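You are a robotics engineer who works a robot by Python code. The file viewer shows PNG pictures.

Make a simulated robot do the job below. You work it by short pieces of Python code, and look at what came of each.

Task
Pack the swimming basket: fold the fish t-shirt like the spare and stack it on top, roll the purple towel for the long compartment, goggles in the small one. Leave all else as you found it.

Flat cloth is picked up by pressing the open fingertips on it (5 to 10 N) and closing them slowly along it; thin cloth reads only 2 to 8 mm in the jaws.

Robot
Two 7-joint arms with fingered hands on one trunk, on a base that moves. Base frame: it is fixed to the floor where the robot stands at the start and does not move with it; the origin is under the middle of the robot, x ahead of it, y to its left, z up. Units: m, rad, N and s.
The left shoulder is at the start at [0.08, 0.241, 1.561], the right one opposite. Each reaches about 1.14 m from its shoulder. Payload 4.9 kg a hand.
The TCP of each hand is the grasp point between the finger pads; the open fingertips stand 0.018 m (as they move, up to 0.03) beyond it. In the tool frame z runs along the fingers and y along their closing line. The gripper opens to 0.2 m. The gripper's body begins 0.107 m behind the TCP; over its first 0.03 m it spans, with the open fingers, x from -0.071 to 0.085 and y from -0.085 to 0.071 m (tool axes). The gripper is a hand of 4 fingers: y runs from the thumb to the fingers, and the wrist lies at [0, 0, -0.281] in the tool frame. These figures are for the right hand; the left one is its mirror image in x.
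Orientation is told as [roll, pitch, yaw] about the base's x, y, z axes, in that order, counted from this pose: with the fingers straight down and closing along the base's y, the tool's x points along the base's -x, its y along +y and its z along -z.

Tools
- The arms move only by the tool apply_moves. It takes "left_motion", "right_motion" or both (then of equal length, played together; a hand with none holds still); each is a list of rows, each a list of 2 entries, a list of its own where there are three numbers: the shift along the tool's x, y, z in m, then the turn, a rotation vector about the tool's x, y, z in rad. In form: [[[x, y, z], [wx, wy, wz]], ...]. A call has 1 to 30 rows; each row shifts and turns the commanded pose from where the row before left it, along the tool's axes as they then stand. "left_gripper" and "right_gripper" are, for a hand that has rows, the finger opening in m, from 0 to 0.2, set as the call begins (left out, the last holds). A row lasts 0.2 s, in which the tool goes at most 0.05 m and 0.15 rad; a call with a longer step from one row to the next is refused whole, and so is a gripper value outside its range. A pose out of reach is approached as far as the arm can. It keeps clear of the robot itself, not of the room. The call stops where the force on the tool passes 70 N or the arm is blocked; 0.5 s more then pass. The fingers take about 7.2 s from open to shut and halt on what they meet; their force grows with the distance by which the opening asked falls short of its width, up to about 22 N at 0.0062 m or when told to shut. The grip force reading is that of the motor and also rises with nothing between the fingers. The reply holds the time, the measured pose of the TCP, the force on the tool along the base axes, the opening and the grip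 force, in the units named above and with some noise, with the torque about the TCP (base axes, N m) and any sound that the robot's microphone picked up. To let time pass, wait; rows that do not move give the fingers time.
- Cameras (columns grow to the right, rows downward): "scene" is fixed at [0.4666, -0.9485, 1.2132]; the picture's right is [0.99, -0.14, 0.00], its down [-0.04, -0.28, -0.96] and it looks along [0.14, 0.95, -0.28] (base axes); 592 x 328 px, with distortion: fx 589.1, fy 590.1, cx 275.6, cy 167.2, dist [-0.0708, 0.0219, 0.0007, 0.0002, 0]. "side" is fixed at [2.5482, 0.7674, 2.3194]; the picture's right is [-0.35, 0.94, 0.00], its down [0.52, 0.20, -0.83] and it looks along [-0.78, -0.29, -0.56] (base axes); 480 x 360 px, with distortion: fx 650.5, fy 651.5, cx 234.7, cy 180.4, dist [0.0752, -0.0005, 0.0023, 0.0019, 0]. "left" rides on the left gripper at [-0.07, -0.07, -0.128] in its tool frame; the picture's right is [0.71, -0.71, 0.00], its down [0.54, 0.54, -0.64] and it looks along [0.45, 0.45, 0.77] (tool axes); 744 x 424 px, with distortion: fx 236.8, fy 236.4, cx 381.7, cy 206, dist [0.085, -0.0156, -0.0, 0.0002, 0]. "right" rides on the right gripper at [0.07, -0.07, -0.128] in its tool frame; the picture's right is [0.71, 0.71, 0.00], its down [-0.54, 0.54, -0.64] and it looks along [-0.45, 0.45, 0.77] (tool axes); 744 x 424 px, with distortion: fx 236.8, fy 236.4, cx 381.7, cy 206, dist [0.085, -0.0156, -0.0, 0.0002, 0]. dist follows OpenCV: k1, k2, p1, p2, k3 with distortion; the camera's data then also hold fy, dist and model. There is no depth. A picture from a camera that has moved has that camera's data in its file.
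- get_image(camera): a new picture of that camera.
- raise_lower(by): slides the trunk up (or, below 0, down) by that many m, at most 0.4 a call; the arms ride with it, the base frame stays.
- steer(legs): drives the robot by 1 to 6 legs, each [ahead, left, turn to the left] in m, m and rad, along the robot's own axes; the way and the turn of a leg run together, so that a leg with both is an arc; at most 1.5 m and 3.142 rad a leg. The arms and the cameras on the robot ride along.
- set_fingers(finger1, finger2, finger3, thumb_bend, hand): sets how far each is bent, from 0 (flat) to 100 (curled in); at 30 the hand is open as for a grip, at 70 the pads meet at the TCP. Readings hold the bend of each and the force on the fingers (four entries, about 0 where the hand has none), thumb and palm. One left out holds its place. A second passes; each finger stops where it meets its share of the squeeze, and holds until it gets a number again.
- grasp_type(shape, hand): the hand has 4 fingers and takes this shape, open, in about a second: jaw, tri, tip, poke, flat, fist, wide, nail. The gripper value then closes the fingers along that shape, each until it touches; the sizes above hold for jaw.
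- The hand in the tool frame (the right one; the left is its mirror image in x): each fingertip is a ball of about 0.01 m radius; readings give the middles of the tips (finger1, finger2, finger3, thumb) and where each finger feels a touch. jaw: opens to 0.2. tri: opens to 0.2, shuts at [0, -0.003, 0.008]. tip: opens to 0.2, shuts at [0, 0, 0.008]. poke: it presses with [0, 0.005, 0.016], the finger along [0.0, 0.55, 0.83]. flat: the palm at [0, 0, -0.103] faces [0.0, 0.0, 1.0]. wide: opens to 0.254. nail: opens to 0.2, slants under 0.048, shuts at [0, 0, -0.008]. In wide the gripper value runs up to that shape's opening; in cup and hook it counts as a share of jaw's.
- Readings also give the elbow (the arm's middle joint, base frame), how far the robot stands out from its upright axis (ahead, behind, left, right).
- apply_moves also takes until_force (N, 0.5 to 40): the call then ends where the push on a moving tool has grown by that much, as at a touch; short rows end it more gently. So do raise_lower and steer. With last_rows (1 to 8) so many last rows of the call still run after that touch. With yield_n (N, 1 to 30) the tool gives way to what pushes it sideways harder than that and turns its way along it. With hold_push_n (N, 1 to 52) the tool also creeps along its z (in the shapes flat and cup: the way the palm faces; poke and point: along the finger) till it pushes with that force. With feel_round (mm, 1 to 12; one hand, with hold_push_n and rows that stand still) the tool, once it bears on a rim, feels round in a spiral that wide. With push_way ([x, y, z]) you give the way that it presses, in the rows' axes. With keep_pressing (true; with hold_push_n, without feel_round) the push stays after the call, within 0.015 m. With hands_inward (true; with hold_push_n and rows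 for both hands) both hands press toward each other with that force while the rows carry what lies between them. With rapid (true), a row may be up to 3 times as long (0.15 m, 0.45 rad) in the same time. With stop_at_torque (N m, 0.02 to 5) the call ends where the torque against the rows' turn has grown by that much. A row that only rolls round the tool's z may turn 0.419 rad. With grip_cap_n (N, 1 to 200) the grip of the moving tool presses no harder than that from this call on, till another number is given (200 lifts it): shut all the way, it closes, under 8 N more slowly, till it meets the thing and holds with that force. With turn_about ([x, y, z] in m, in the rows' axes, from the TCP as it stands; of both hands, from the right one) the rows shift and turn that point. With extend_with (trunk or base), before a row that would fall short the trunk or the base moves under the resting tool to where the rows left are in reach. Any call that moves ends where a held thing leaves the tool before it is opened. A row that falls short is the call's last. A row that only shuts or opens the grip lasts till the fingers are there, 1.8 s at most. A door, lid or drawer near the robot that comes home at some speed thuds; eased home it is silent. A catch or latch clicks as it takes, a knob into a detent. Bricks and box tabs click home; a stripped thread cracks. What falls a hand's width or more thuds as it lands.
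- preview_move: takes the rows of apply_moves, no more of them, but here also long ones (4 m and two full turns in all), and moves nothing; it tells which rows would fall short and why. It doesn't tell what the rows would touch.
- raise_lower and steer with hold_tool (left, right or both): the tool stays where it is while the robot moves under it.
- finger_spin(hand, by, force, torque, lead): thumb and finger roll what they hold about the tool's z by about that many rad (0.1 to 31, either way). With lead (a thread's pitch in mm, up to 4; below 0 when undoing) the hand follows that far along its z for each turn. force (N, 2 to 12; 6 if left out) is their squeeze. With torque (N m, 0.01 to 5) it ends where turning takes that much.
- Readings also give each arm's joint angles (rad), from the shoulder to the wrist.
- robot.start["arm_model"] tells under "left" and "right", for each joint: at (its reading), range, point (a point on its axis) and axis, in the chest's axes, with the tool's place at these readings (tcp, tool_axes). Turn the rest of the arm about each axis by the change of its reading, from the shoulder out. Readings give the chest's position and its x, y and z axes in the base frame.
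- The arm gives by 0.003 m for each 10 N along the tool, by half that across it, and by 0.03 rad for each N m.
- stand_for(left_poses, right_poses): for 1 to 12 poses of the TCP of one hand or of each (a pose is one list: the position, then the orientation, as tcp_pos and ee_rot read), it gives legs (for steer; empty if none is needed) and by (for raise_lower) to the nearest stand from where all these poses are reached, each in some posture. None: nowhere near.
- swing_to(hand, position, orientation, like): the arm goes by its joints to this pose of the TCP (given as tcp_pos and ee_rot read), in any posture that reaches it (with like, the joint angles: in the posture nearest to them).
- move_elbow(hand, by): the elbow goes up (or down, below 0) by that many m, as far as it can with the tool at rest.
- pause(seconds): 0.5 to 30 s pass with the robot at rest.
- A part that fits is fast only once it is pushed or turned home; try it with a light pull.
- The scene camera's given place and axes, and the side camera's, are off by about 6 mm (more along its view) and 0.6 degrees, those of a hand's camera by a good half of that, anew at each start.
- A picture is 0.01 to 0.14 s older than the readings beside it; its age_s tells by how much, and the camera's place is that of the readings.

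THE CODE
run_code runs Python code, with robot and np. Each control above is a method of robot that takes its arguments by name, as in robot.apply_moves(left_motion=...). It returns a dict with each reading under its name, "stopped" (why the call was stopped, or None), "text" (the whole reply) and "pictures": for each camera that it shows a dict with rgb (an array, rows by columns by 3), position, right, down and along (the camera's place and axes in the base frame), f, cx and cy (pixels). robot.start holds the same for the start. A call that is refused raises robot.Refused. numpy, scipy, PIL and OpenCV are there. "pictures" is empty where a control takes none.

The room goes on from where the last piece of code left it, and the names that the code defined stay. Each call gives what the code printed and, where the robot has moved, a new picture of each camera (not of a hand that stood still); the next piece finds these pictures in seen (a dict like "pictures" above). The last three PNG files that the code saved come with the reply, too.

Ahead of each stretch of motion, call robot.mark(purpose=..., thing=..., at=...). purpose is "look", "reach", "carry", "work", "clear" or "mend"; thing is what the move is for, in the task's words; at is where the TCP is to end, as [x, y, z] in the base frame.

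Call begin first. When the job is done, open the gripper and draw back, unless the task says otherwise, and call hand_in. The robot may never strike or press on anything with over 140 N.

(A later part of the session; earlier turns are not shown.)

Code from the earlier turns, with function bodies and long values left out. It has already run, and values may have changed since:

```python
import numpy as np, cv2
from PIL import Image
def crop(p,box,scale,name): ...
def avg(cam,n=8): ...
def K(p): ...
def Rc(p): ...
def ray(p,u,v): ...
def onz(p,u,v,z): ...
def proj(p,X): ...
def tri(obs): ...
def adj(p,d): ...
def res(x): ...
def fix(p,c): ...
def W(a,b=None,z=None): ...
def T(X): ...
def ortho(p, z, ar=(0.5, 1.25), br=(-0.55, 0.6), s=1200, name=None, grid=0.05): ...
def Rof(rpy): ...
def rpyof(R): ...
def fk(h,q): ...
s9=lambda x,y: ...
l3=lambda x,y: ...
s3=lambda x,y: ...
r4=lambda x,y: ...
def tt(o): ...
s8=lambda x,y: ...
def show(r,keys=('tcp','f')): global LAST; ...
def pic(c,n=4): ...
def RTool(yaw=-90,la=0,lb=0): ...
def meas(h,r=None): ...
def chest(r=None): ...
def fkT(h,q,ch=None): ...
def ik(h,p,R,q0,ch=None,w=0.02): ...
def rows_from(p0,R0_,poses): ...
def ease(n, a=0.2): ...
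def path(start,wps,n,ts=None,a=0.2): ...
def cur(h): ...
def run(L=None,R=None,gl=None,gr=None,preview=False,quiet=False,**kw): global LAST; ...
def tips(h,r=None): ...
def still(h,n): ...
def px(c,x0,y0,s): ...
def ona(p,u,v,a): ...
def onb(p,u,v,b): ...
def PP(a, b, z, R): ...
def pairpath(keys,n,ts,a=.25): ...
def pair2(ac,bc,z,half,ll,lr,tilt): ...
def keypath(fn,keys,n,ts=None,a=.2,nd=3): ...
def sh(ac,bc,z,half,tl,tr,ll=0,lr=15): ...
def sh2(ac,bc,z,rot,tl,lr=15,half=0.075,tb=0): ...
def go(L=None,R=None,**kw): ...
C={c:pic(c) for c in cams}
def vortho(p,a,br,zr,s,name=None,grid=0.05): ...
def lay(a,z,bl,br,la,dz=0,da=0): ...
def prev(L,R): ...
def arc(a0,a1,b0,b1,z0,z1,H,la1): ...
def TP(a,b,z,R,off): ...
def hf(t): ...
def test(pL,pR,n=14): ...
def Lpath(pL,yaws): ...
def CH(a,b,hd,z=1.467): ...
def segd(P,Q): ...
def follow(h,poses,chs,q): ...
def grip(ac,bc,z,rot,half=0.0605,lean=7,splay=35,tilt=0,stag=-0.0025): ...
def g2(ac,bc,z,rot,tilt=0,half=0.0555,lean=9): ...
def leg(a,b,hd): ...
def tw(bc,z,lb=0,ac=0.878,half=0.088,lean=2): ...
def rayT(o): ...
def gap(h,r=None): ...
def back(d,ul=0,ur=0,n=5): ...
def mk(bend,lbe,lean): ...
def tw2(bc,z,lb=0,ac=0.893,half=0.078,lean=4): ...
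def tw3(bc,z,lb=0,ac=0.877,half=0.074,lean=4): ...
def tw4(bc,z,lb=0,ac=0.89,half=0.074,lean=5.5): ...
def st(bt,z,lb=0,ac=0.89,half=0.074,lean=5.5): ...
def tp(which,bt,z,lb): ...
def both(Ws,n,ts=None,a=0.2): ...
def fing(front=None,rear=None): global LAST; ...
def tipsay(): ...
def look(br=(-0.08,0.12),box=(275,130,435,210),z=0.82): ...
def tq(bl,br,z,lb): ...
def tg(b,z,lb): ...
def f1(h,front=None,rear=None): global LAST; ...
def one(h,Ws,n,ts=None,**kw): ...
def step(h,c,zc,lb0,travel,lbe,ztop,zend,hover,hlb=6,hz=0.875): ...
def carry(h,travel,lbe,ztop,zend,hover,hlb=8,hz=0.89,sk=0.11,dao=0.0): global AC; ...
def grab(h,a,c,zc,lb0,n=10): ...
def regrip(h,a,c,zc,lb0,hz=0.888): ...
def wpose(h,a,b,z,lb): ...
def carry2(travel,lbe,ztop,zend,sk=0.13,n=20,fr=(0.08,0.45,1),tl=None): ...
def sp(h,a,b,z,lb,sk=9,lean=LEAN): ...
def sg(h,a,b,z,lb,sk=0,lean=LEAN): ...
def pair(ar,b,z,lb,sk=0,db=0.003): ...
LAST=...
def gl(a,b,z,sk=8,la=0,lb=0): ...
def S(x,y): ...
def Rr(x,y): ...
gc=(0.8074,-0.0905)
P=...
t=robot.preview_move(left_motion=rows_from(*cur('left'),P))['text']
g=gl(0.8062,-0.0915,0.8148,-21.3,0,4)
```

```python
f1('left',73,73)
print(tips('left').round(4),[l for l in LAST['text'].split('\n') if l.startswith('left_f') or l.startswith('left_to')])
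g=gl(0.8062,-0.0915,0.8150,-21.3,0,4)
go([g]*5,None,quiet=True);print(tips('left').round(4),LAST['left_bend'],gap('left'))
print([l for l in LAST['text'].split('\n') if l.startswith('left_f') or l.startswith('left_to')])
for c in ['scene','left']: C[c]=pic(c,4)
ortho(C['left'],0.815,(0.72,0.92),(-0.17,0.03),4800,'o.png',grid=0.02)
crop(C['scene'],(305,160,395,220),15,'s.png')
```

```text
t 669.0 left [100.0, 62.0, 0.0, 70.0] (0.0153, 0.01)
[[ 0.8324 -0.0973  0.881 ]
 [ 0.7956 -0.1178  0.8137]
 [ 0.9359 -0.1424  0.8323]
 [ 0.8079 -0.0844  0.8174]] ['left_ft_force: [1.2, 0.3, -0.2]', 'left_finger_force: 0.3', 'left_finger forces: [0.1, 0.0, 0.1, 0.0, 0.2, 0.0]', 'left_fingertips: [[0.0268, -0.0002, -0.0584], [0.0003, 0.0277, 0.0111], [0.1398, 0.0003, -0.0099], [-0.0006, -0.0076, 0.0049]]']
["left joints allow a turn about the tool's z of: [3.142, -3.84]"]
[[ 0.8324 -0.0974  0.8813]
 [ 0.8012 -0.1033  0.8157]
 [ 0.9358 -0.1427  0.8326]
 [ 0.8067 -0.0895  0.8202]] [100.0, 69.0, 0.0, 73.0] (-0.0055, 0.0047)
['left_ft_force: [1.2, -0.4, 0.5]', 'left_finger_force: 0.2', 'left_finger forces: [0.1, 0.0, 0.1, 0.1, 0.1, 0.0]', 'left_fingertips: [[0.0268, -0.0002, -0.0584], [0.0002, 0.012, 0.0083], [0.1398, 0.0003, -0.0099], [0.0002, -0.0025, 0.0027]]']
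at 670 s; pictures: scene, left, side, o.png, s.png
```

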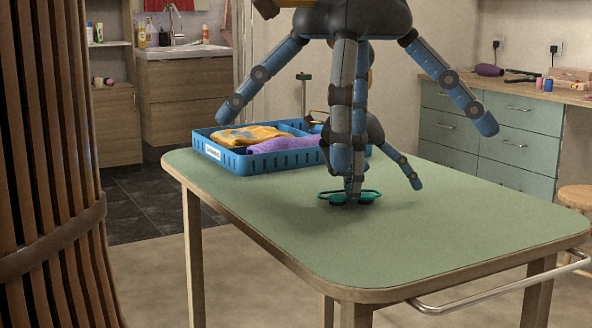

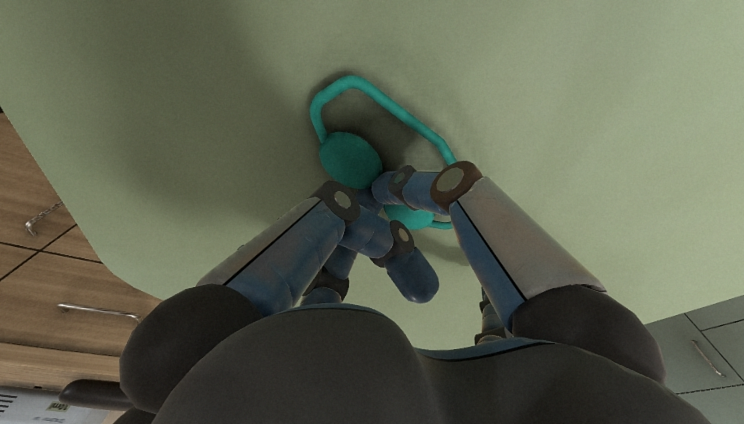

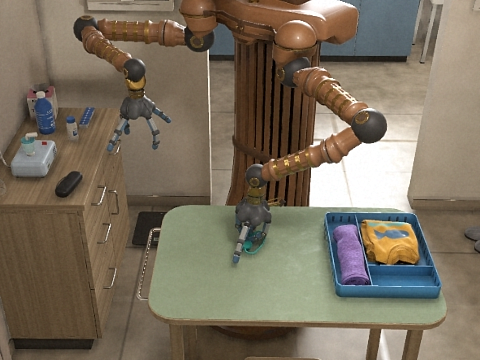

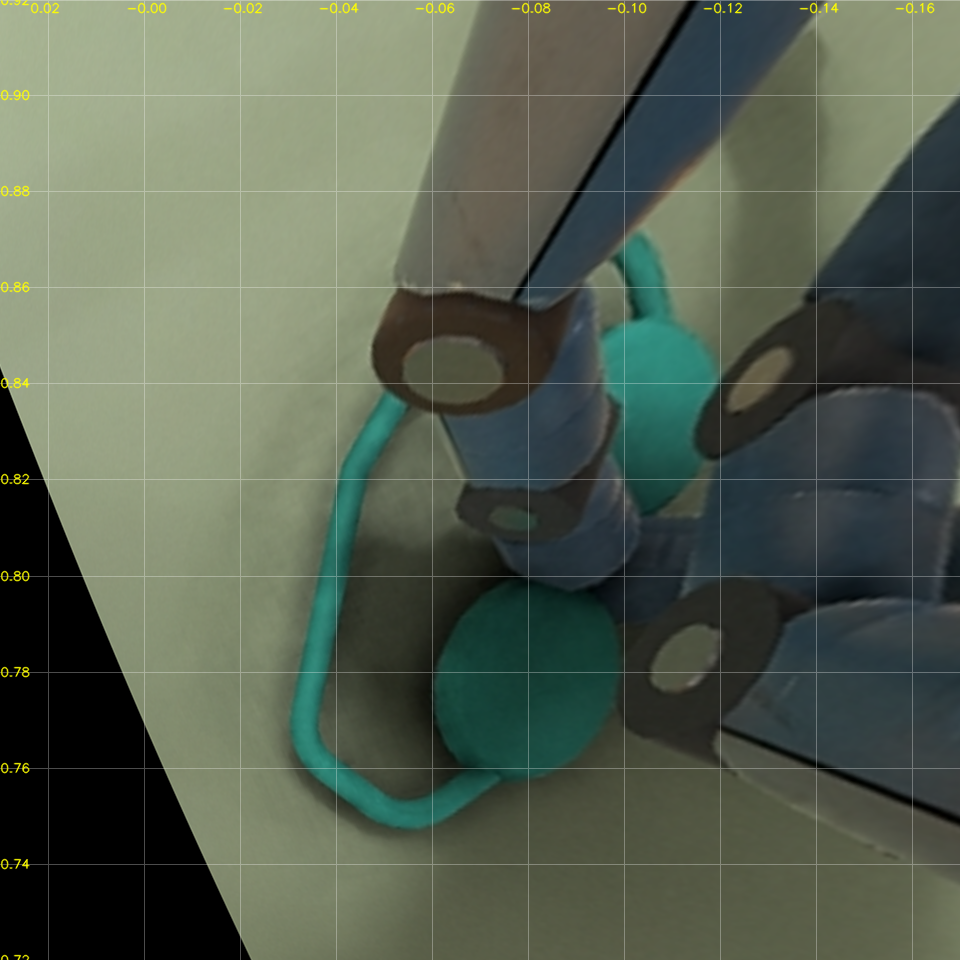

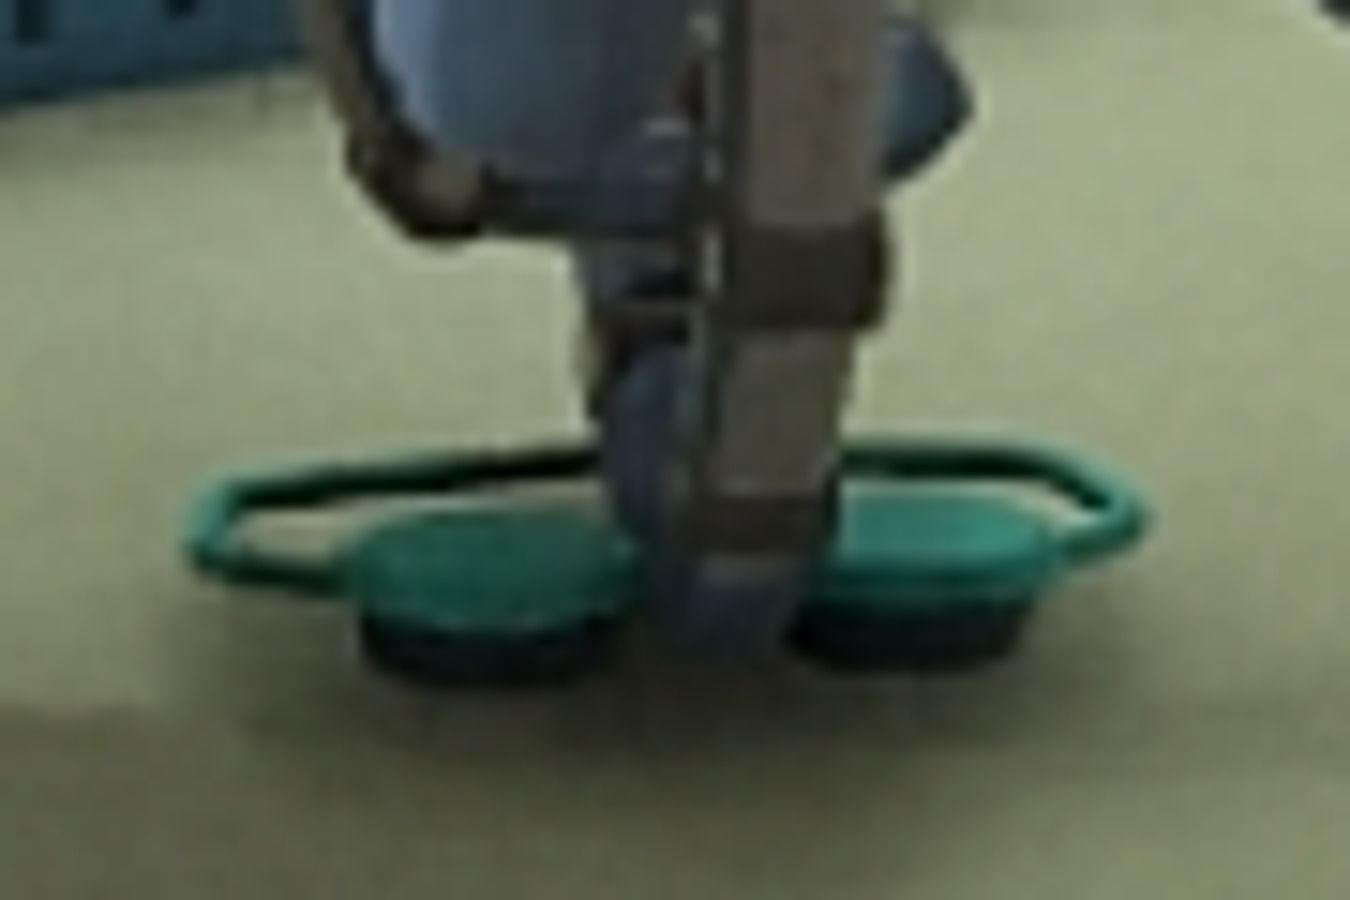

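```python
lc=(0.7768,-0.0815)
P=path(cur('left'),[gl(0.8055,-0.0915,0.838,-19,0,3),gl(0.79,-0.086,0.862,0)],7,ts=[1,2])
robot.mark(purpose='mend',thing='goggles',at=list(W(*lc,0.848)))
go(P,None,quiet=True)
LAST=robot.grasp_type(shape='jaw',hand='left');print(LAST['clock'],LAST['left_fingertips'],LAST['left_grip_width'])
P=path(cur('left'),[gl(*lc,0.853,13.7),gl(*lc,0.842,13.7)],24,ts=[1.4,2.4])
go(P,None,gl=0.044,quiet=True);print(LAST['clock'],tips('left').round(4))
print([l for l in LAST['text'].split('\n') if l.startswith('left')])
for c in ['scene','left']: C[c]=pic(c,4)
ortho(C['left'],0.817,(0.70,0.90),(-0.17,0.03),4800,'o.png',grid=0.02)
crop(C['scene'],(295,150,395,220),13,'s.png')
```

```text
["left joints allow a turn about the tool's z of: [3.665, -3.142]"]
673.0 [[-0.1043, -0.0001, 0.0094], [0.0001, 0.1026, 0.0104], [0.1106, 0.0, 0.0073], [0.0007, -0.1035, 0.0106]] 0.1892
["left joints allow a turn about the tool's z of: [3.84, -2.967]"]
678.1 [[ 0.746  -0.089   0.8425]
 [ 0.7827 -0.1112  0.8423]
 [ 0.8071 -0.0752  0.842 ]
 [ 0.7693 -0.0513  0.8413]]
['left_tcp_pos: [0.7607, 0.1756, 0.8503]', 'left_ee_rot: [0.003, -0.005, -2.578]', 'left_ft_force: [1.6, -0.4, 0.1]', 'left_wrist_torque: [0.24, 0.36, 0.1]', 'left_grip_width: 0.0433', 'left_finger_force: 0.2', 'left_shape: jaw', 'left_bend: [61.0, 61.0, 62.0, 62.0]', 'left_finger forces: [0.0, 0.0, 0.0, 0.0, 0.1, 0.0]', 'left_fingertips: [[-0.0313, 0.0001, 0.008], [-0.0007, 0.0302, 0.0081], [0.0314, 0.0008, 0.0081], [0.0001, -0.0312, 0.0089]]', 'left_joint angles: [1.339, 1.553, -2.187, 2.395, 1.079, -1.176, 0.536]', 'left_elbow: [0.711, 0.551, 1.307]', "left joints allow a turn about the tool's z of: [3.84, -2.967]"]
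at 678 s; pictures: scene, left, side, o.png, s.png
```

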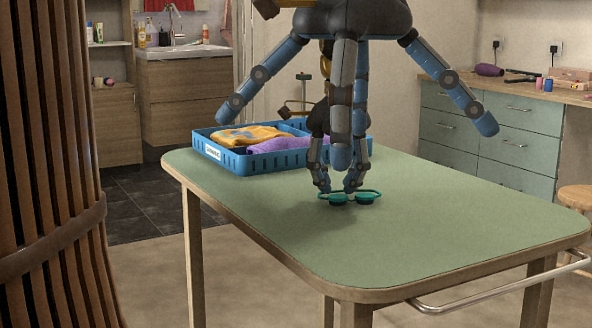

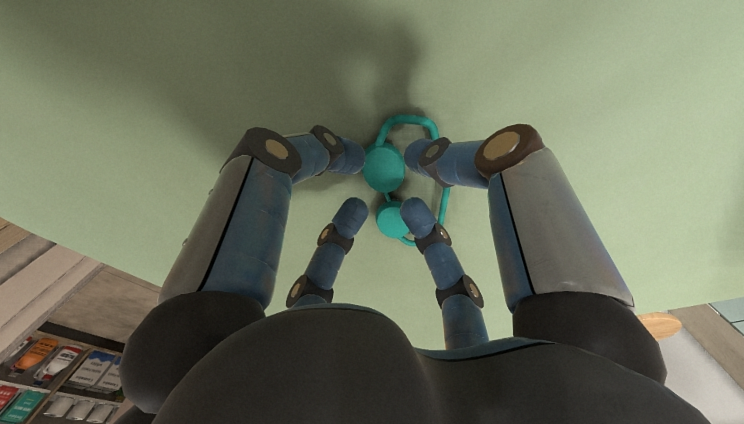

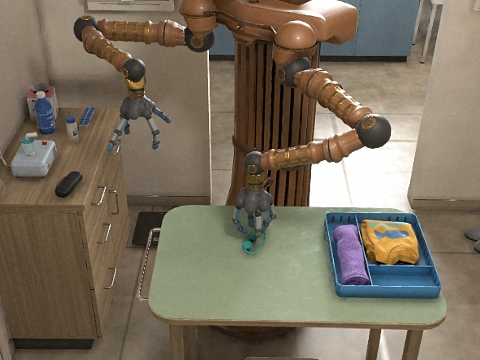

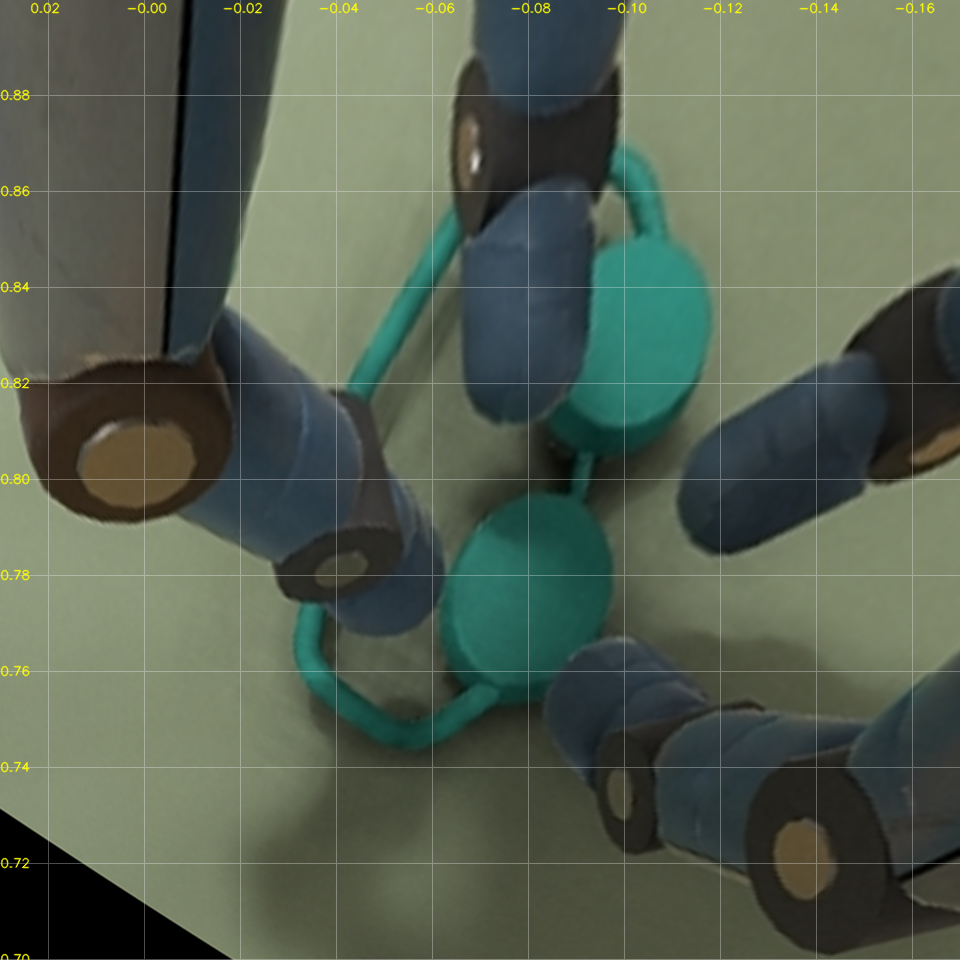

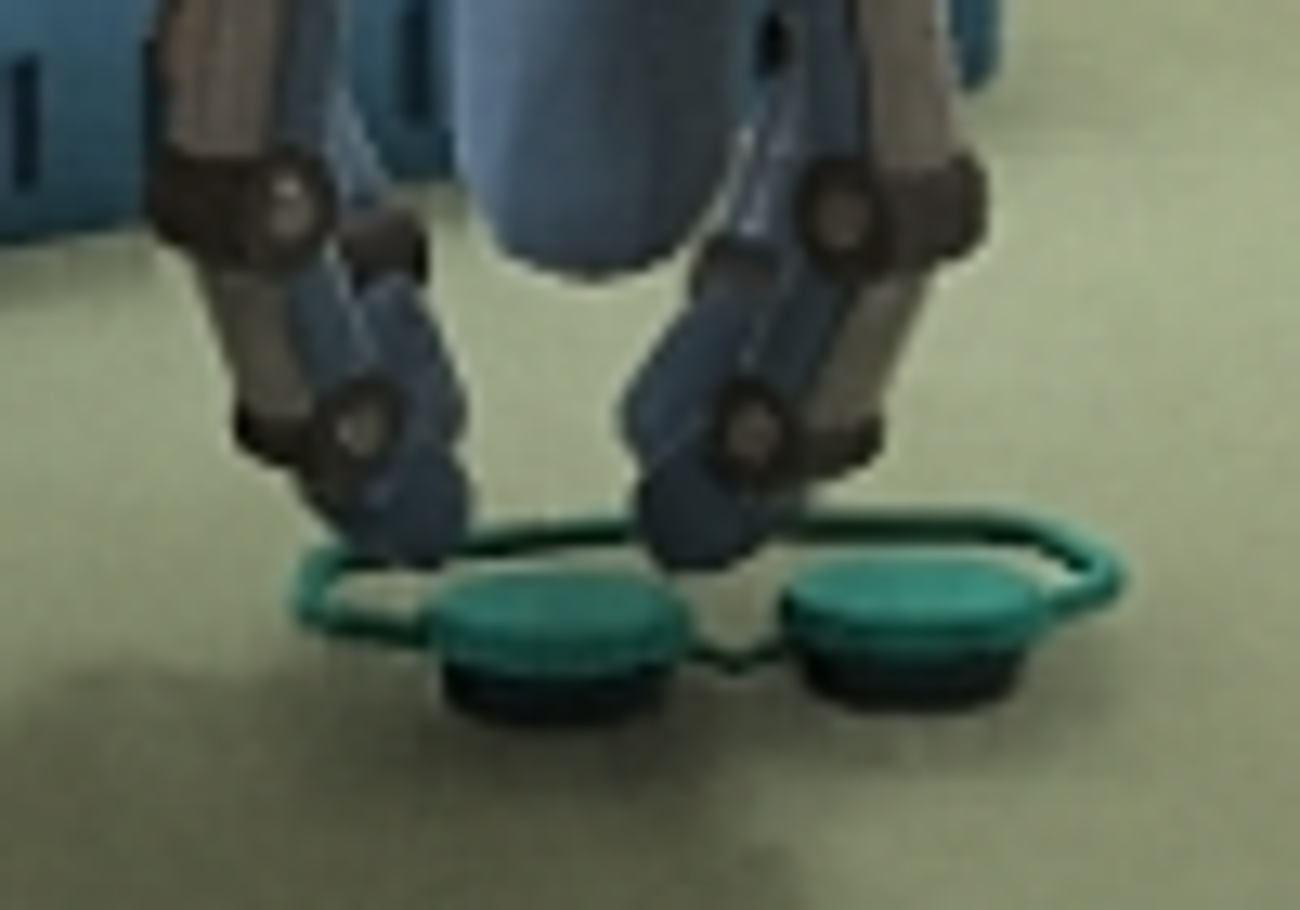

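```python
lc=(0.7798,-0.0853)
P=path(cur('left'),[gl(*lc,0.831,13.7),gl(*lc,0.8142,13.7)],8,ts=[1,2.3])
robot.mark(purpose='mend',thing='goggles',at=list(W(*lc,0.822)))
go(P,None,quiet=True);print(LAST['clock'],tips('left').round(4))
print([l for l in LAST['text'].split('\n') if l.startswith('left_f') or l.startswith('left_to')])
for c in ['scene','left']: C[c]=pic(c,4)
ortho(C['left'],0.815,(0.70,0.90),(-0.17,0.03),4800,'o.png',grid=0.02)
crop(C['scene'],(295,150,395,220),13,'s.png')
```

```text
["left joints allow a turn about the tool's z of: [3.84, -3.142]"]
680.2 [[ 0.7484 -0.0925  0.8144]
 [ 0.7851 -0.1147  0.8142]
 [ 0.8096 -0.0787  0.8139]
 [ 0.7718 -0.0548  0.8132]]
['left_ft_force: [-0.5, -1.6, 0.8]', 'left_finger_force: 0.1', 'left_finger forces: [0.0, 0.1, 0.0, 0.1, 0.0, 0.1]', 'left_fingertips: [[-0.0313, 0.0001, 0.008], [-0.0007, 0.0302, 0.0081], [0.0314, 0.0008, 0.0081], [0.0001, -0.0312, 0.0089]]']
at 680 s; pictures: scene, left, side, o.png, s.png
```

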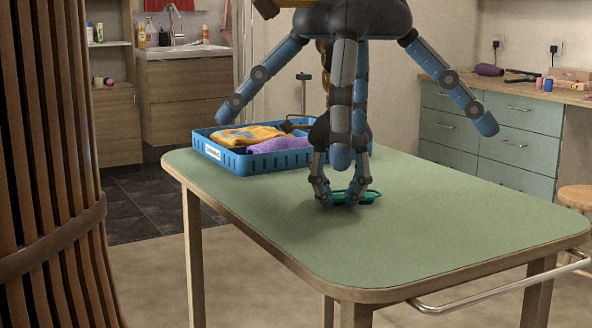

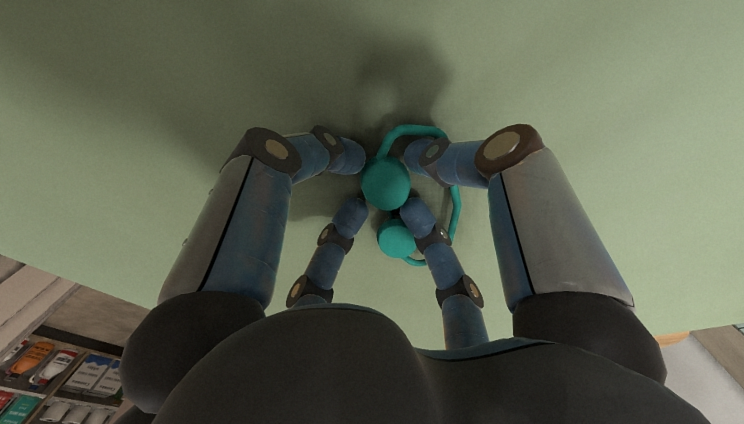

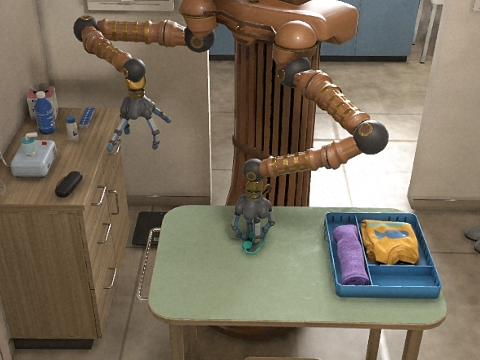

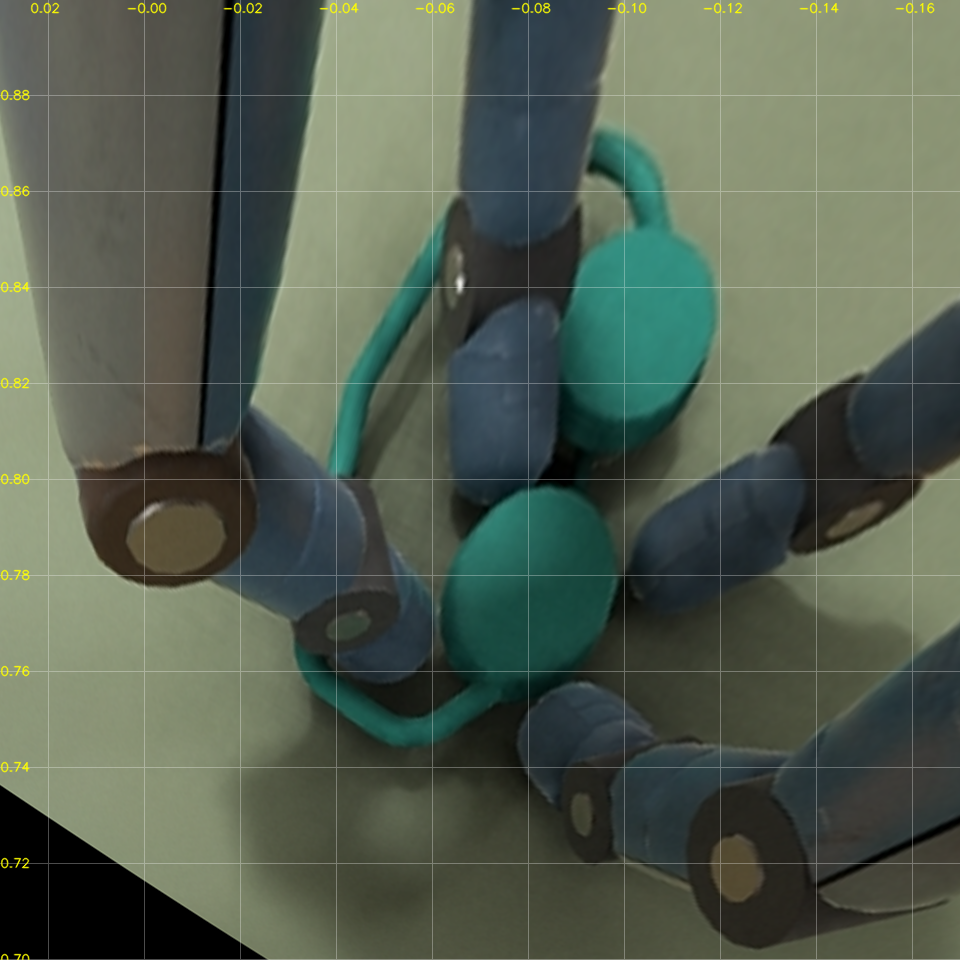

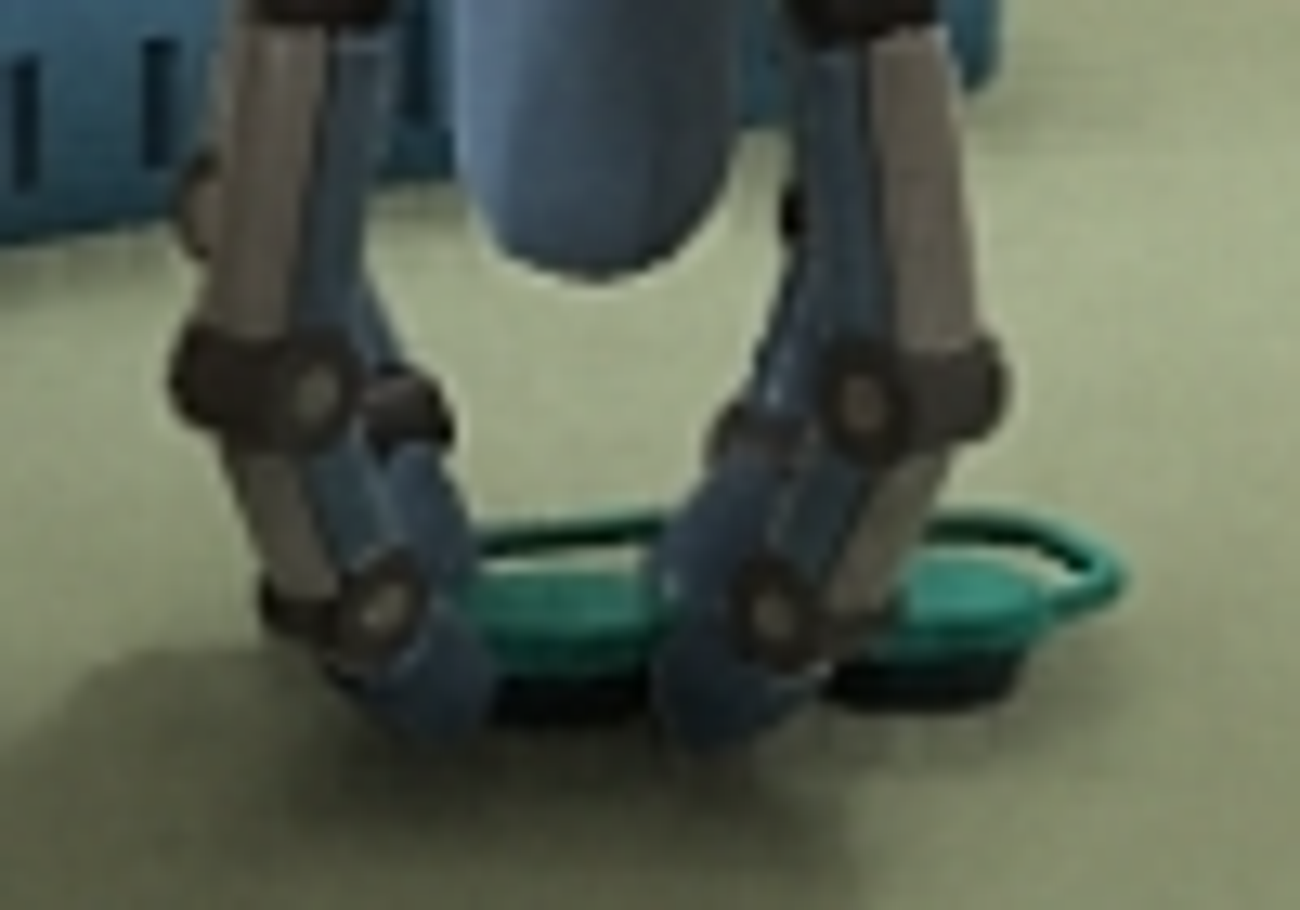

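```python
g=gl(*lc,0.8142,13.7)
go([g]*6,None,gl=0.014,grip_cap_n=18,quiet=True);print(LAST['clock'],tips('left').round(4))
print([l for l in LAST['text'].split('\n') if l.startswith(('left_f','left_to','left_g','left_b','left_m'))])
for c in ['scene','left']: C[c]=pic(c,4)
ortho(C['left'],0.815,(0.70,0.90),(-0.17,0.03),4800,'o.png',grid=0.02)
crop(C['scene'],(295,150,395,220),13,'s.png')
```

```text
["left joints allow a turn about the tool's z of: [3.84, -3.142]"]
682.2 [[ 0.7522 -0.0932  0.8146]
 [ 0.7832 -0.1094  0.8156]
 [ 0.8037 -0.0785  0.8148]
 [ 0.773  -0.0589  0.8147]]
['left_ft_force: [0.2, -1.0, 0.4]', 'left_mean force: [0.11, -1.01, 0.76]', 'left_grip_width: 0.0353', 'left_finger_force: 18.0', 'left_bend: [63.0, 65.0, 64.0, 63.0]', 'left_finger forces: [16.3, 14.0, 17.3, 0.0, 16.9, 0.0]', 'left_fingertips: [[-0.0275, 0.0012, 0.0082], [-0.0011, 0.0241, 0.0071], [0.026, -0.0013, 0.0076], [0.0006, -0.0274, 0.0078]]', 'left_touch: [[-0.0216, -0.0014, 0.01], [0.0012, 0.018, 0.0089], [0.0204, 0.0009, 0.0078], [-0.0015, -0.0201, 0.0081]]']
at 682 s; pictures: scene, left, side, o.png, s.png
```

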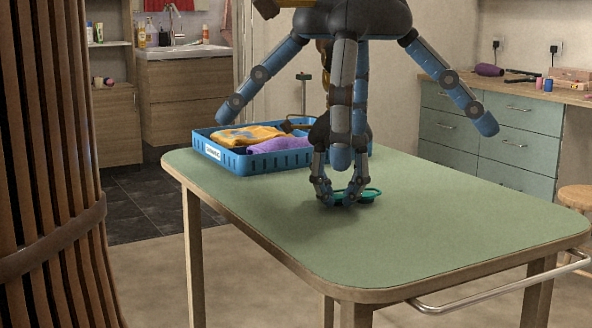

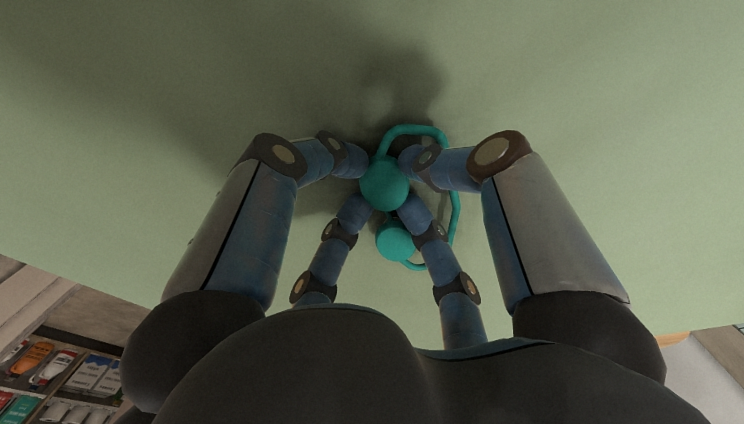

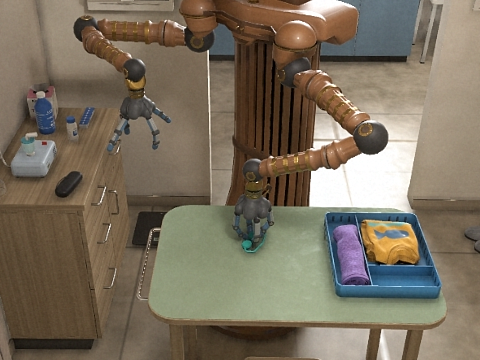

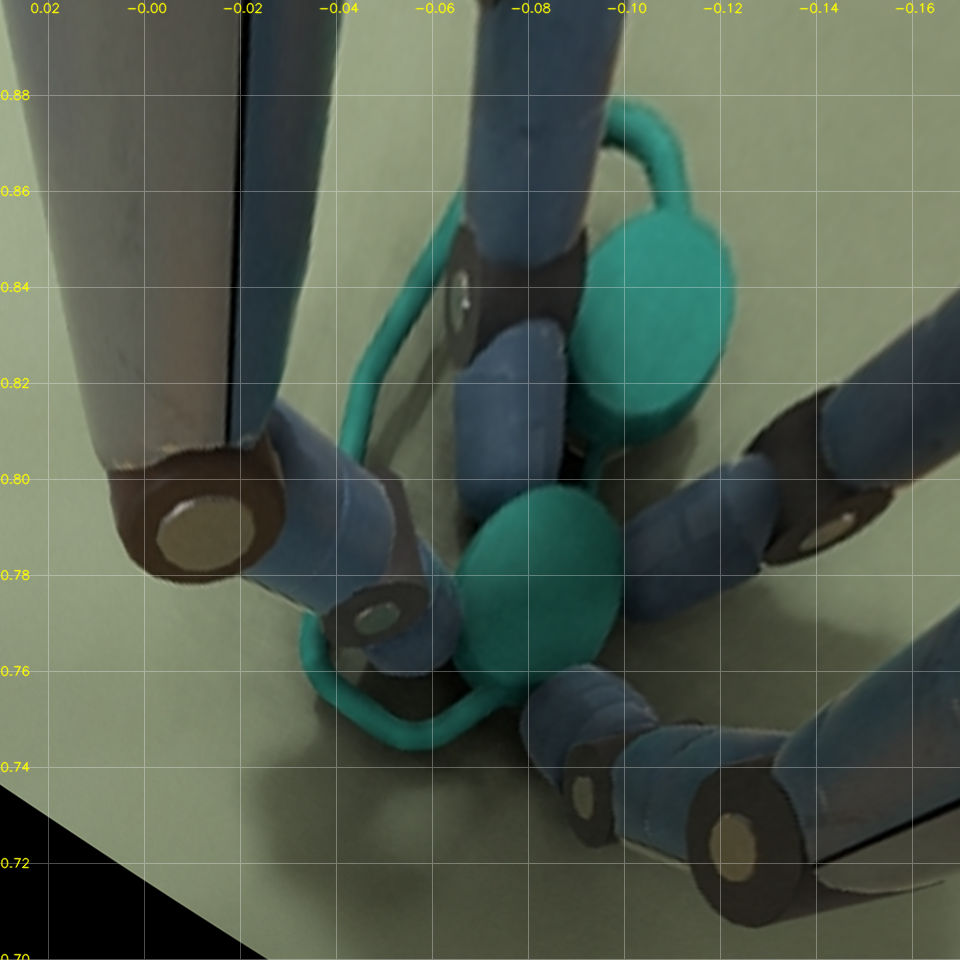

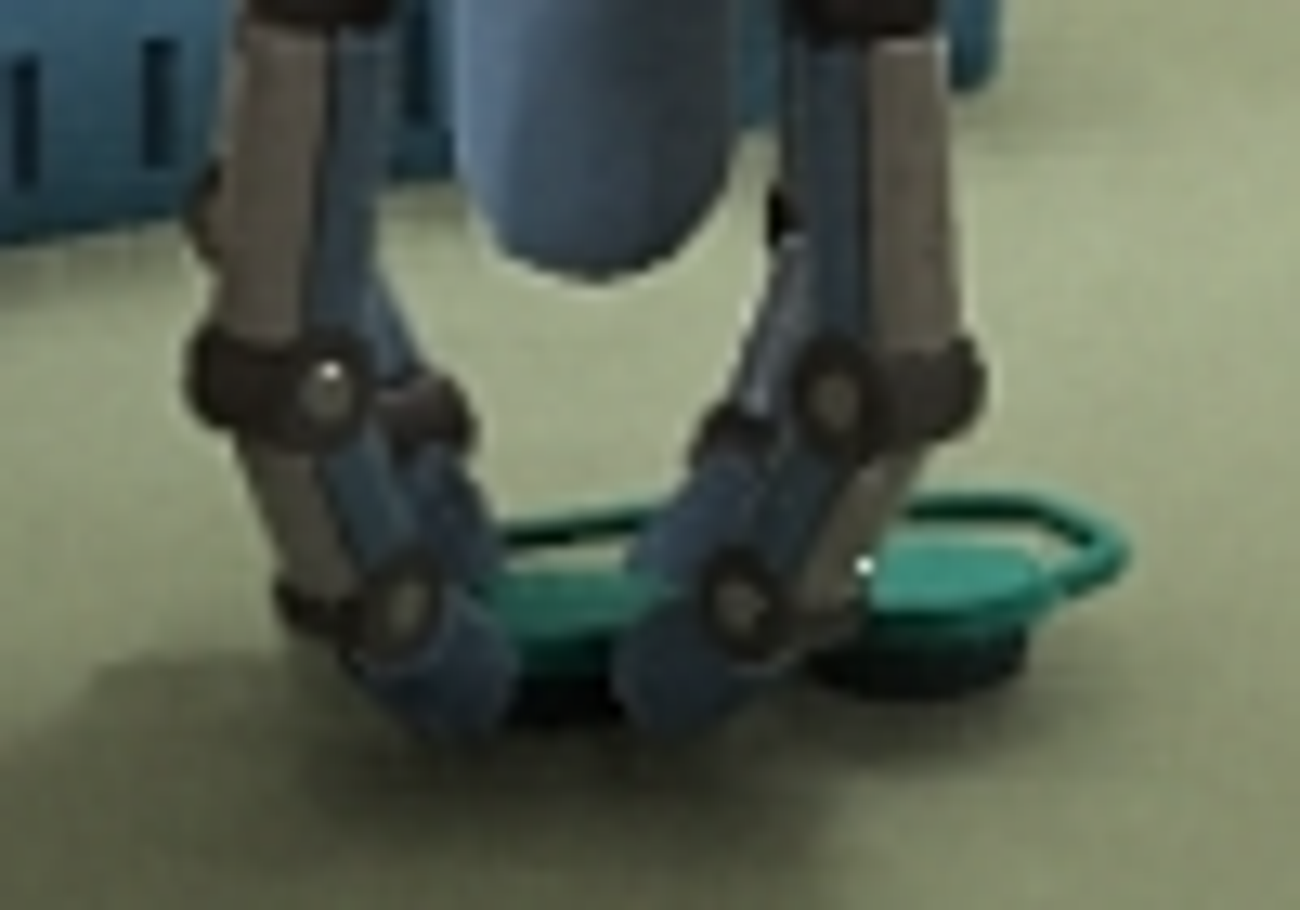

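```python
Wg=[gl(0.782,-0.084,0.834,13.7),gl(0.85,-0.04,0.85,-3),gl(0.965,0.07,0.885,-36)]
P=path(cur('left'),Wg,17,ts=[0.9,1.7,3.2])
rw=rows_from(*cur('left'),P);mx=max(np.linalg.norm(x[0]) for x in rw);print(mx,max(np.linalg.norm(x[1]) for x in rw))
P2=path(P[-1],[gl(1.005,0.24,0.915,-50),gl(1.012,0.41,0.905,-54),gl(1.012,0.441,0.88,-54),gl(1.012,0.441,0.82,-54)],12)
t=robot.preview_move(left_motion=rows_from(*cur('left'),P+P2))['text'];print(t)
if 'every row is in reach' in t and mx<0.05:
    robot.mark(purpose='carry',thing='goggles',at=list(W(1.012,0.441,0.828)))
    r=run(P,None,quiet=True);print(r['stopped'])
    print([l for l in LAST['text'].split('\n') if l.startswith(('left_f','left_to','left_g','left_b','left_m'))])
```

```text
0.030672103888604037 0.09034645539735357
every row is in reach
left fingertips at the last pose, as now bent (base frame): [[0.79, 0.761, 0.819], [0.799, 0.727, 0.82], [0.835, 0.732, 0.819], [0.829, 0.768, 0.819]]
["left joints allow a turn about the tool's z of: [1.92, -4.014]"]
None
['left_ft_force: [0.2, -2.2, -2.1]', 'left_grip_width: 0.0357', 'left_finger_force: 17.8', 'left_bend: [63.0, 65.0, 63.0, 63.0]', 'left_finger forces: [15.9, 13.3, 16.3, 0.0, 18.4, 0.0]', 'left_fingertips: [[-0.0278, 0.0001, 0.0083], [0.0, 0.0249, 0.0072], [0.0269, -0.0015, 0.008], [0.0006, -0.0274, 0.0078]]', 'left_touch: [[-0.0217, -0.0026, 0.0097], [0.0015, 0.0176, 0.0088], [0.0202, 0.0002, 0.0075], [-0.0018, -0.0199, 0.0096]]']
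at 686 s; pictures: scene, left, side
```

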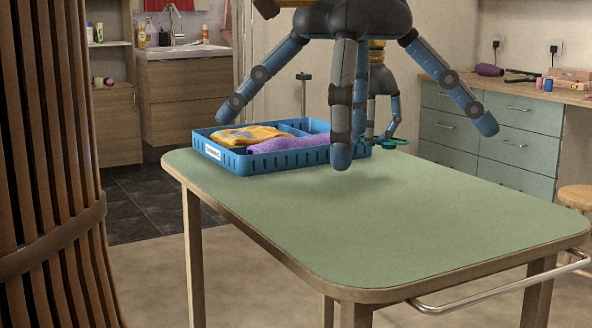

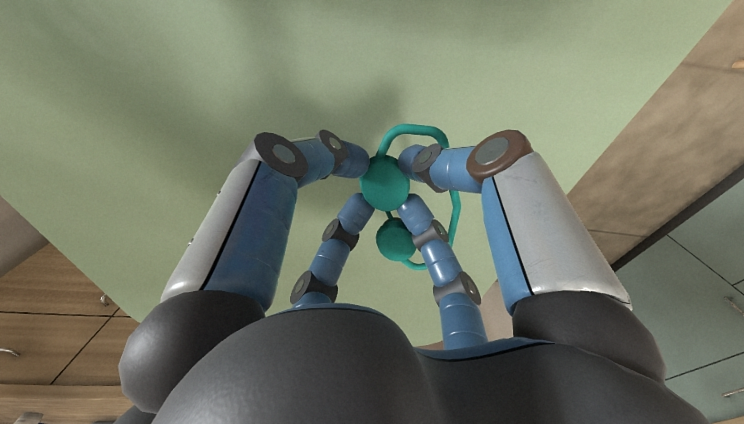

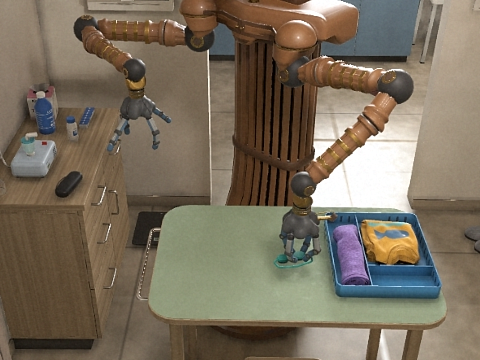

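```python
P=path(cur('left'),[gl(0.995,0.19,0.908,-47),gl(1.012,0.39,0.905,-54),gl(1.012,0.441,0.872,-54)],15,ts=[1.1,2.6,3.3])
rw=rows_from(*cur('left'),P);mx=max(np.linalg.norm(x[0]) for x in rw);print(mx)
r=run(P,None,quiet=True);print(r['stopped'],tips('left').round(4))
print([l for l in LAST['text'].split('\n') if l.startswith(('left_f','left_to','left_g','left_b','left_m'))])
for c in ['scene','left','side']: C[c]=pic(c,6)
a=ortho(C['left'],0.873,(0.92,1.12),(0.29,0.55),2800,grid=0.02);b=ortho(C['left'],0.848,(0.92,1.12),(0.29,0.55),2800,grid=0.02)
Image.fromarray(np.hstack([a,b])).save('o.png')
crop(C['side'],(345,215,450,305),10,'v.png');crop(C['scene'],(250,70,390,160),9,'s.png')
```

```text
0.040824443019877296
["left joints allow a turn about the tool's z of: [0.524, -5.411]"]
None [[0.9958 0.4632 0.871 ]
 [0.9925 0.4254 0.8729]
 [1.027  0.4185 0.8713]
 [1.0342 0.4563 0.8724]]
['left_ft_force: [1.2, -2.8, 0.4]', 'left_grip_width: 0.0361', 'left_finger_force: 18.7', 'left_bend: [63.0, 64.0, 63.0, 62.0]', 'left_finger forces: [16.8, 12.2, 16.2, 0.0, 18.6, 0.0]', 'left_fingertips: [[-0.0278, 0.0001, 0.0083], [0.0008, 0.025, 0.0063], [0.0267, 0.0012, 0.0078], [0.0004, -0.0269, 0.0067]]', 'left_touch: [[-0.0224, -0.0016, 0.0106], [0.0006, 0.0178, 0.0091], [0.0206, 0.0009, 0.0077], [-0.0016, -0.0213, 0.0088]]']
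at 689 s; pictures: scene, left, side, o.png, v.png, s.png
```

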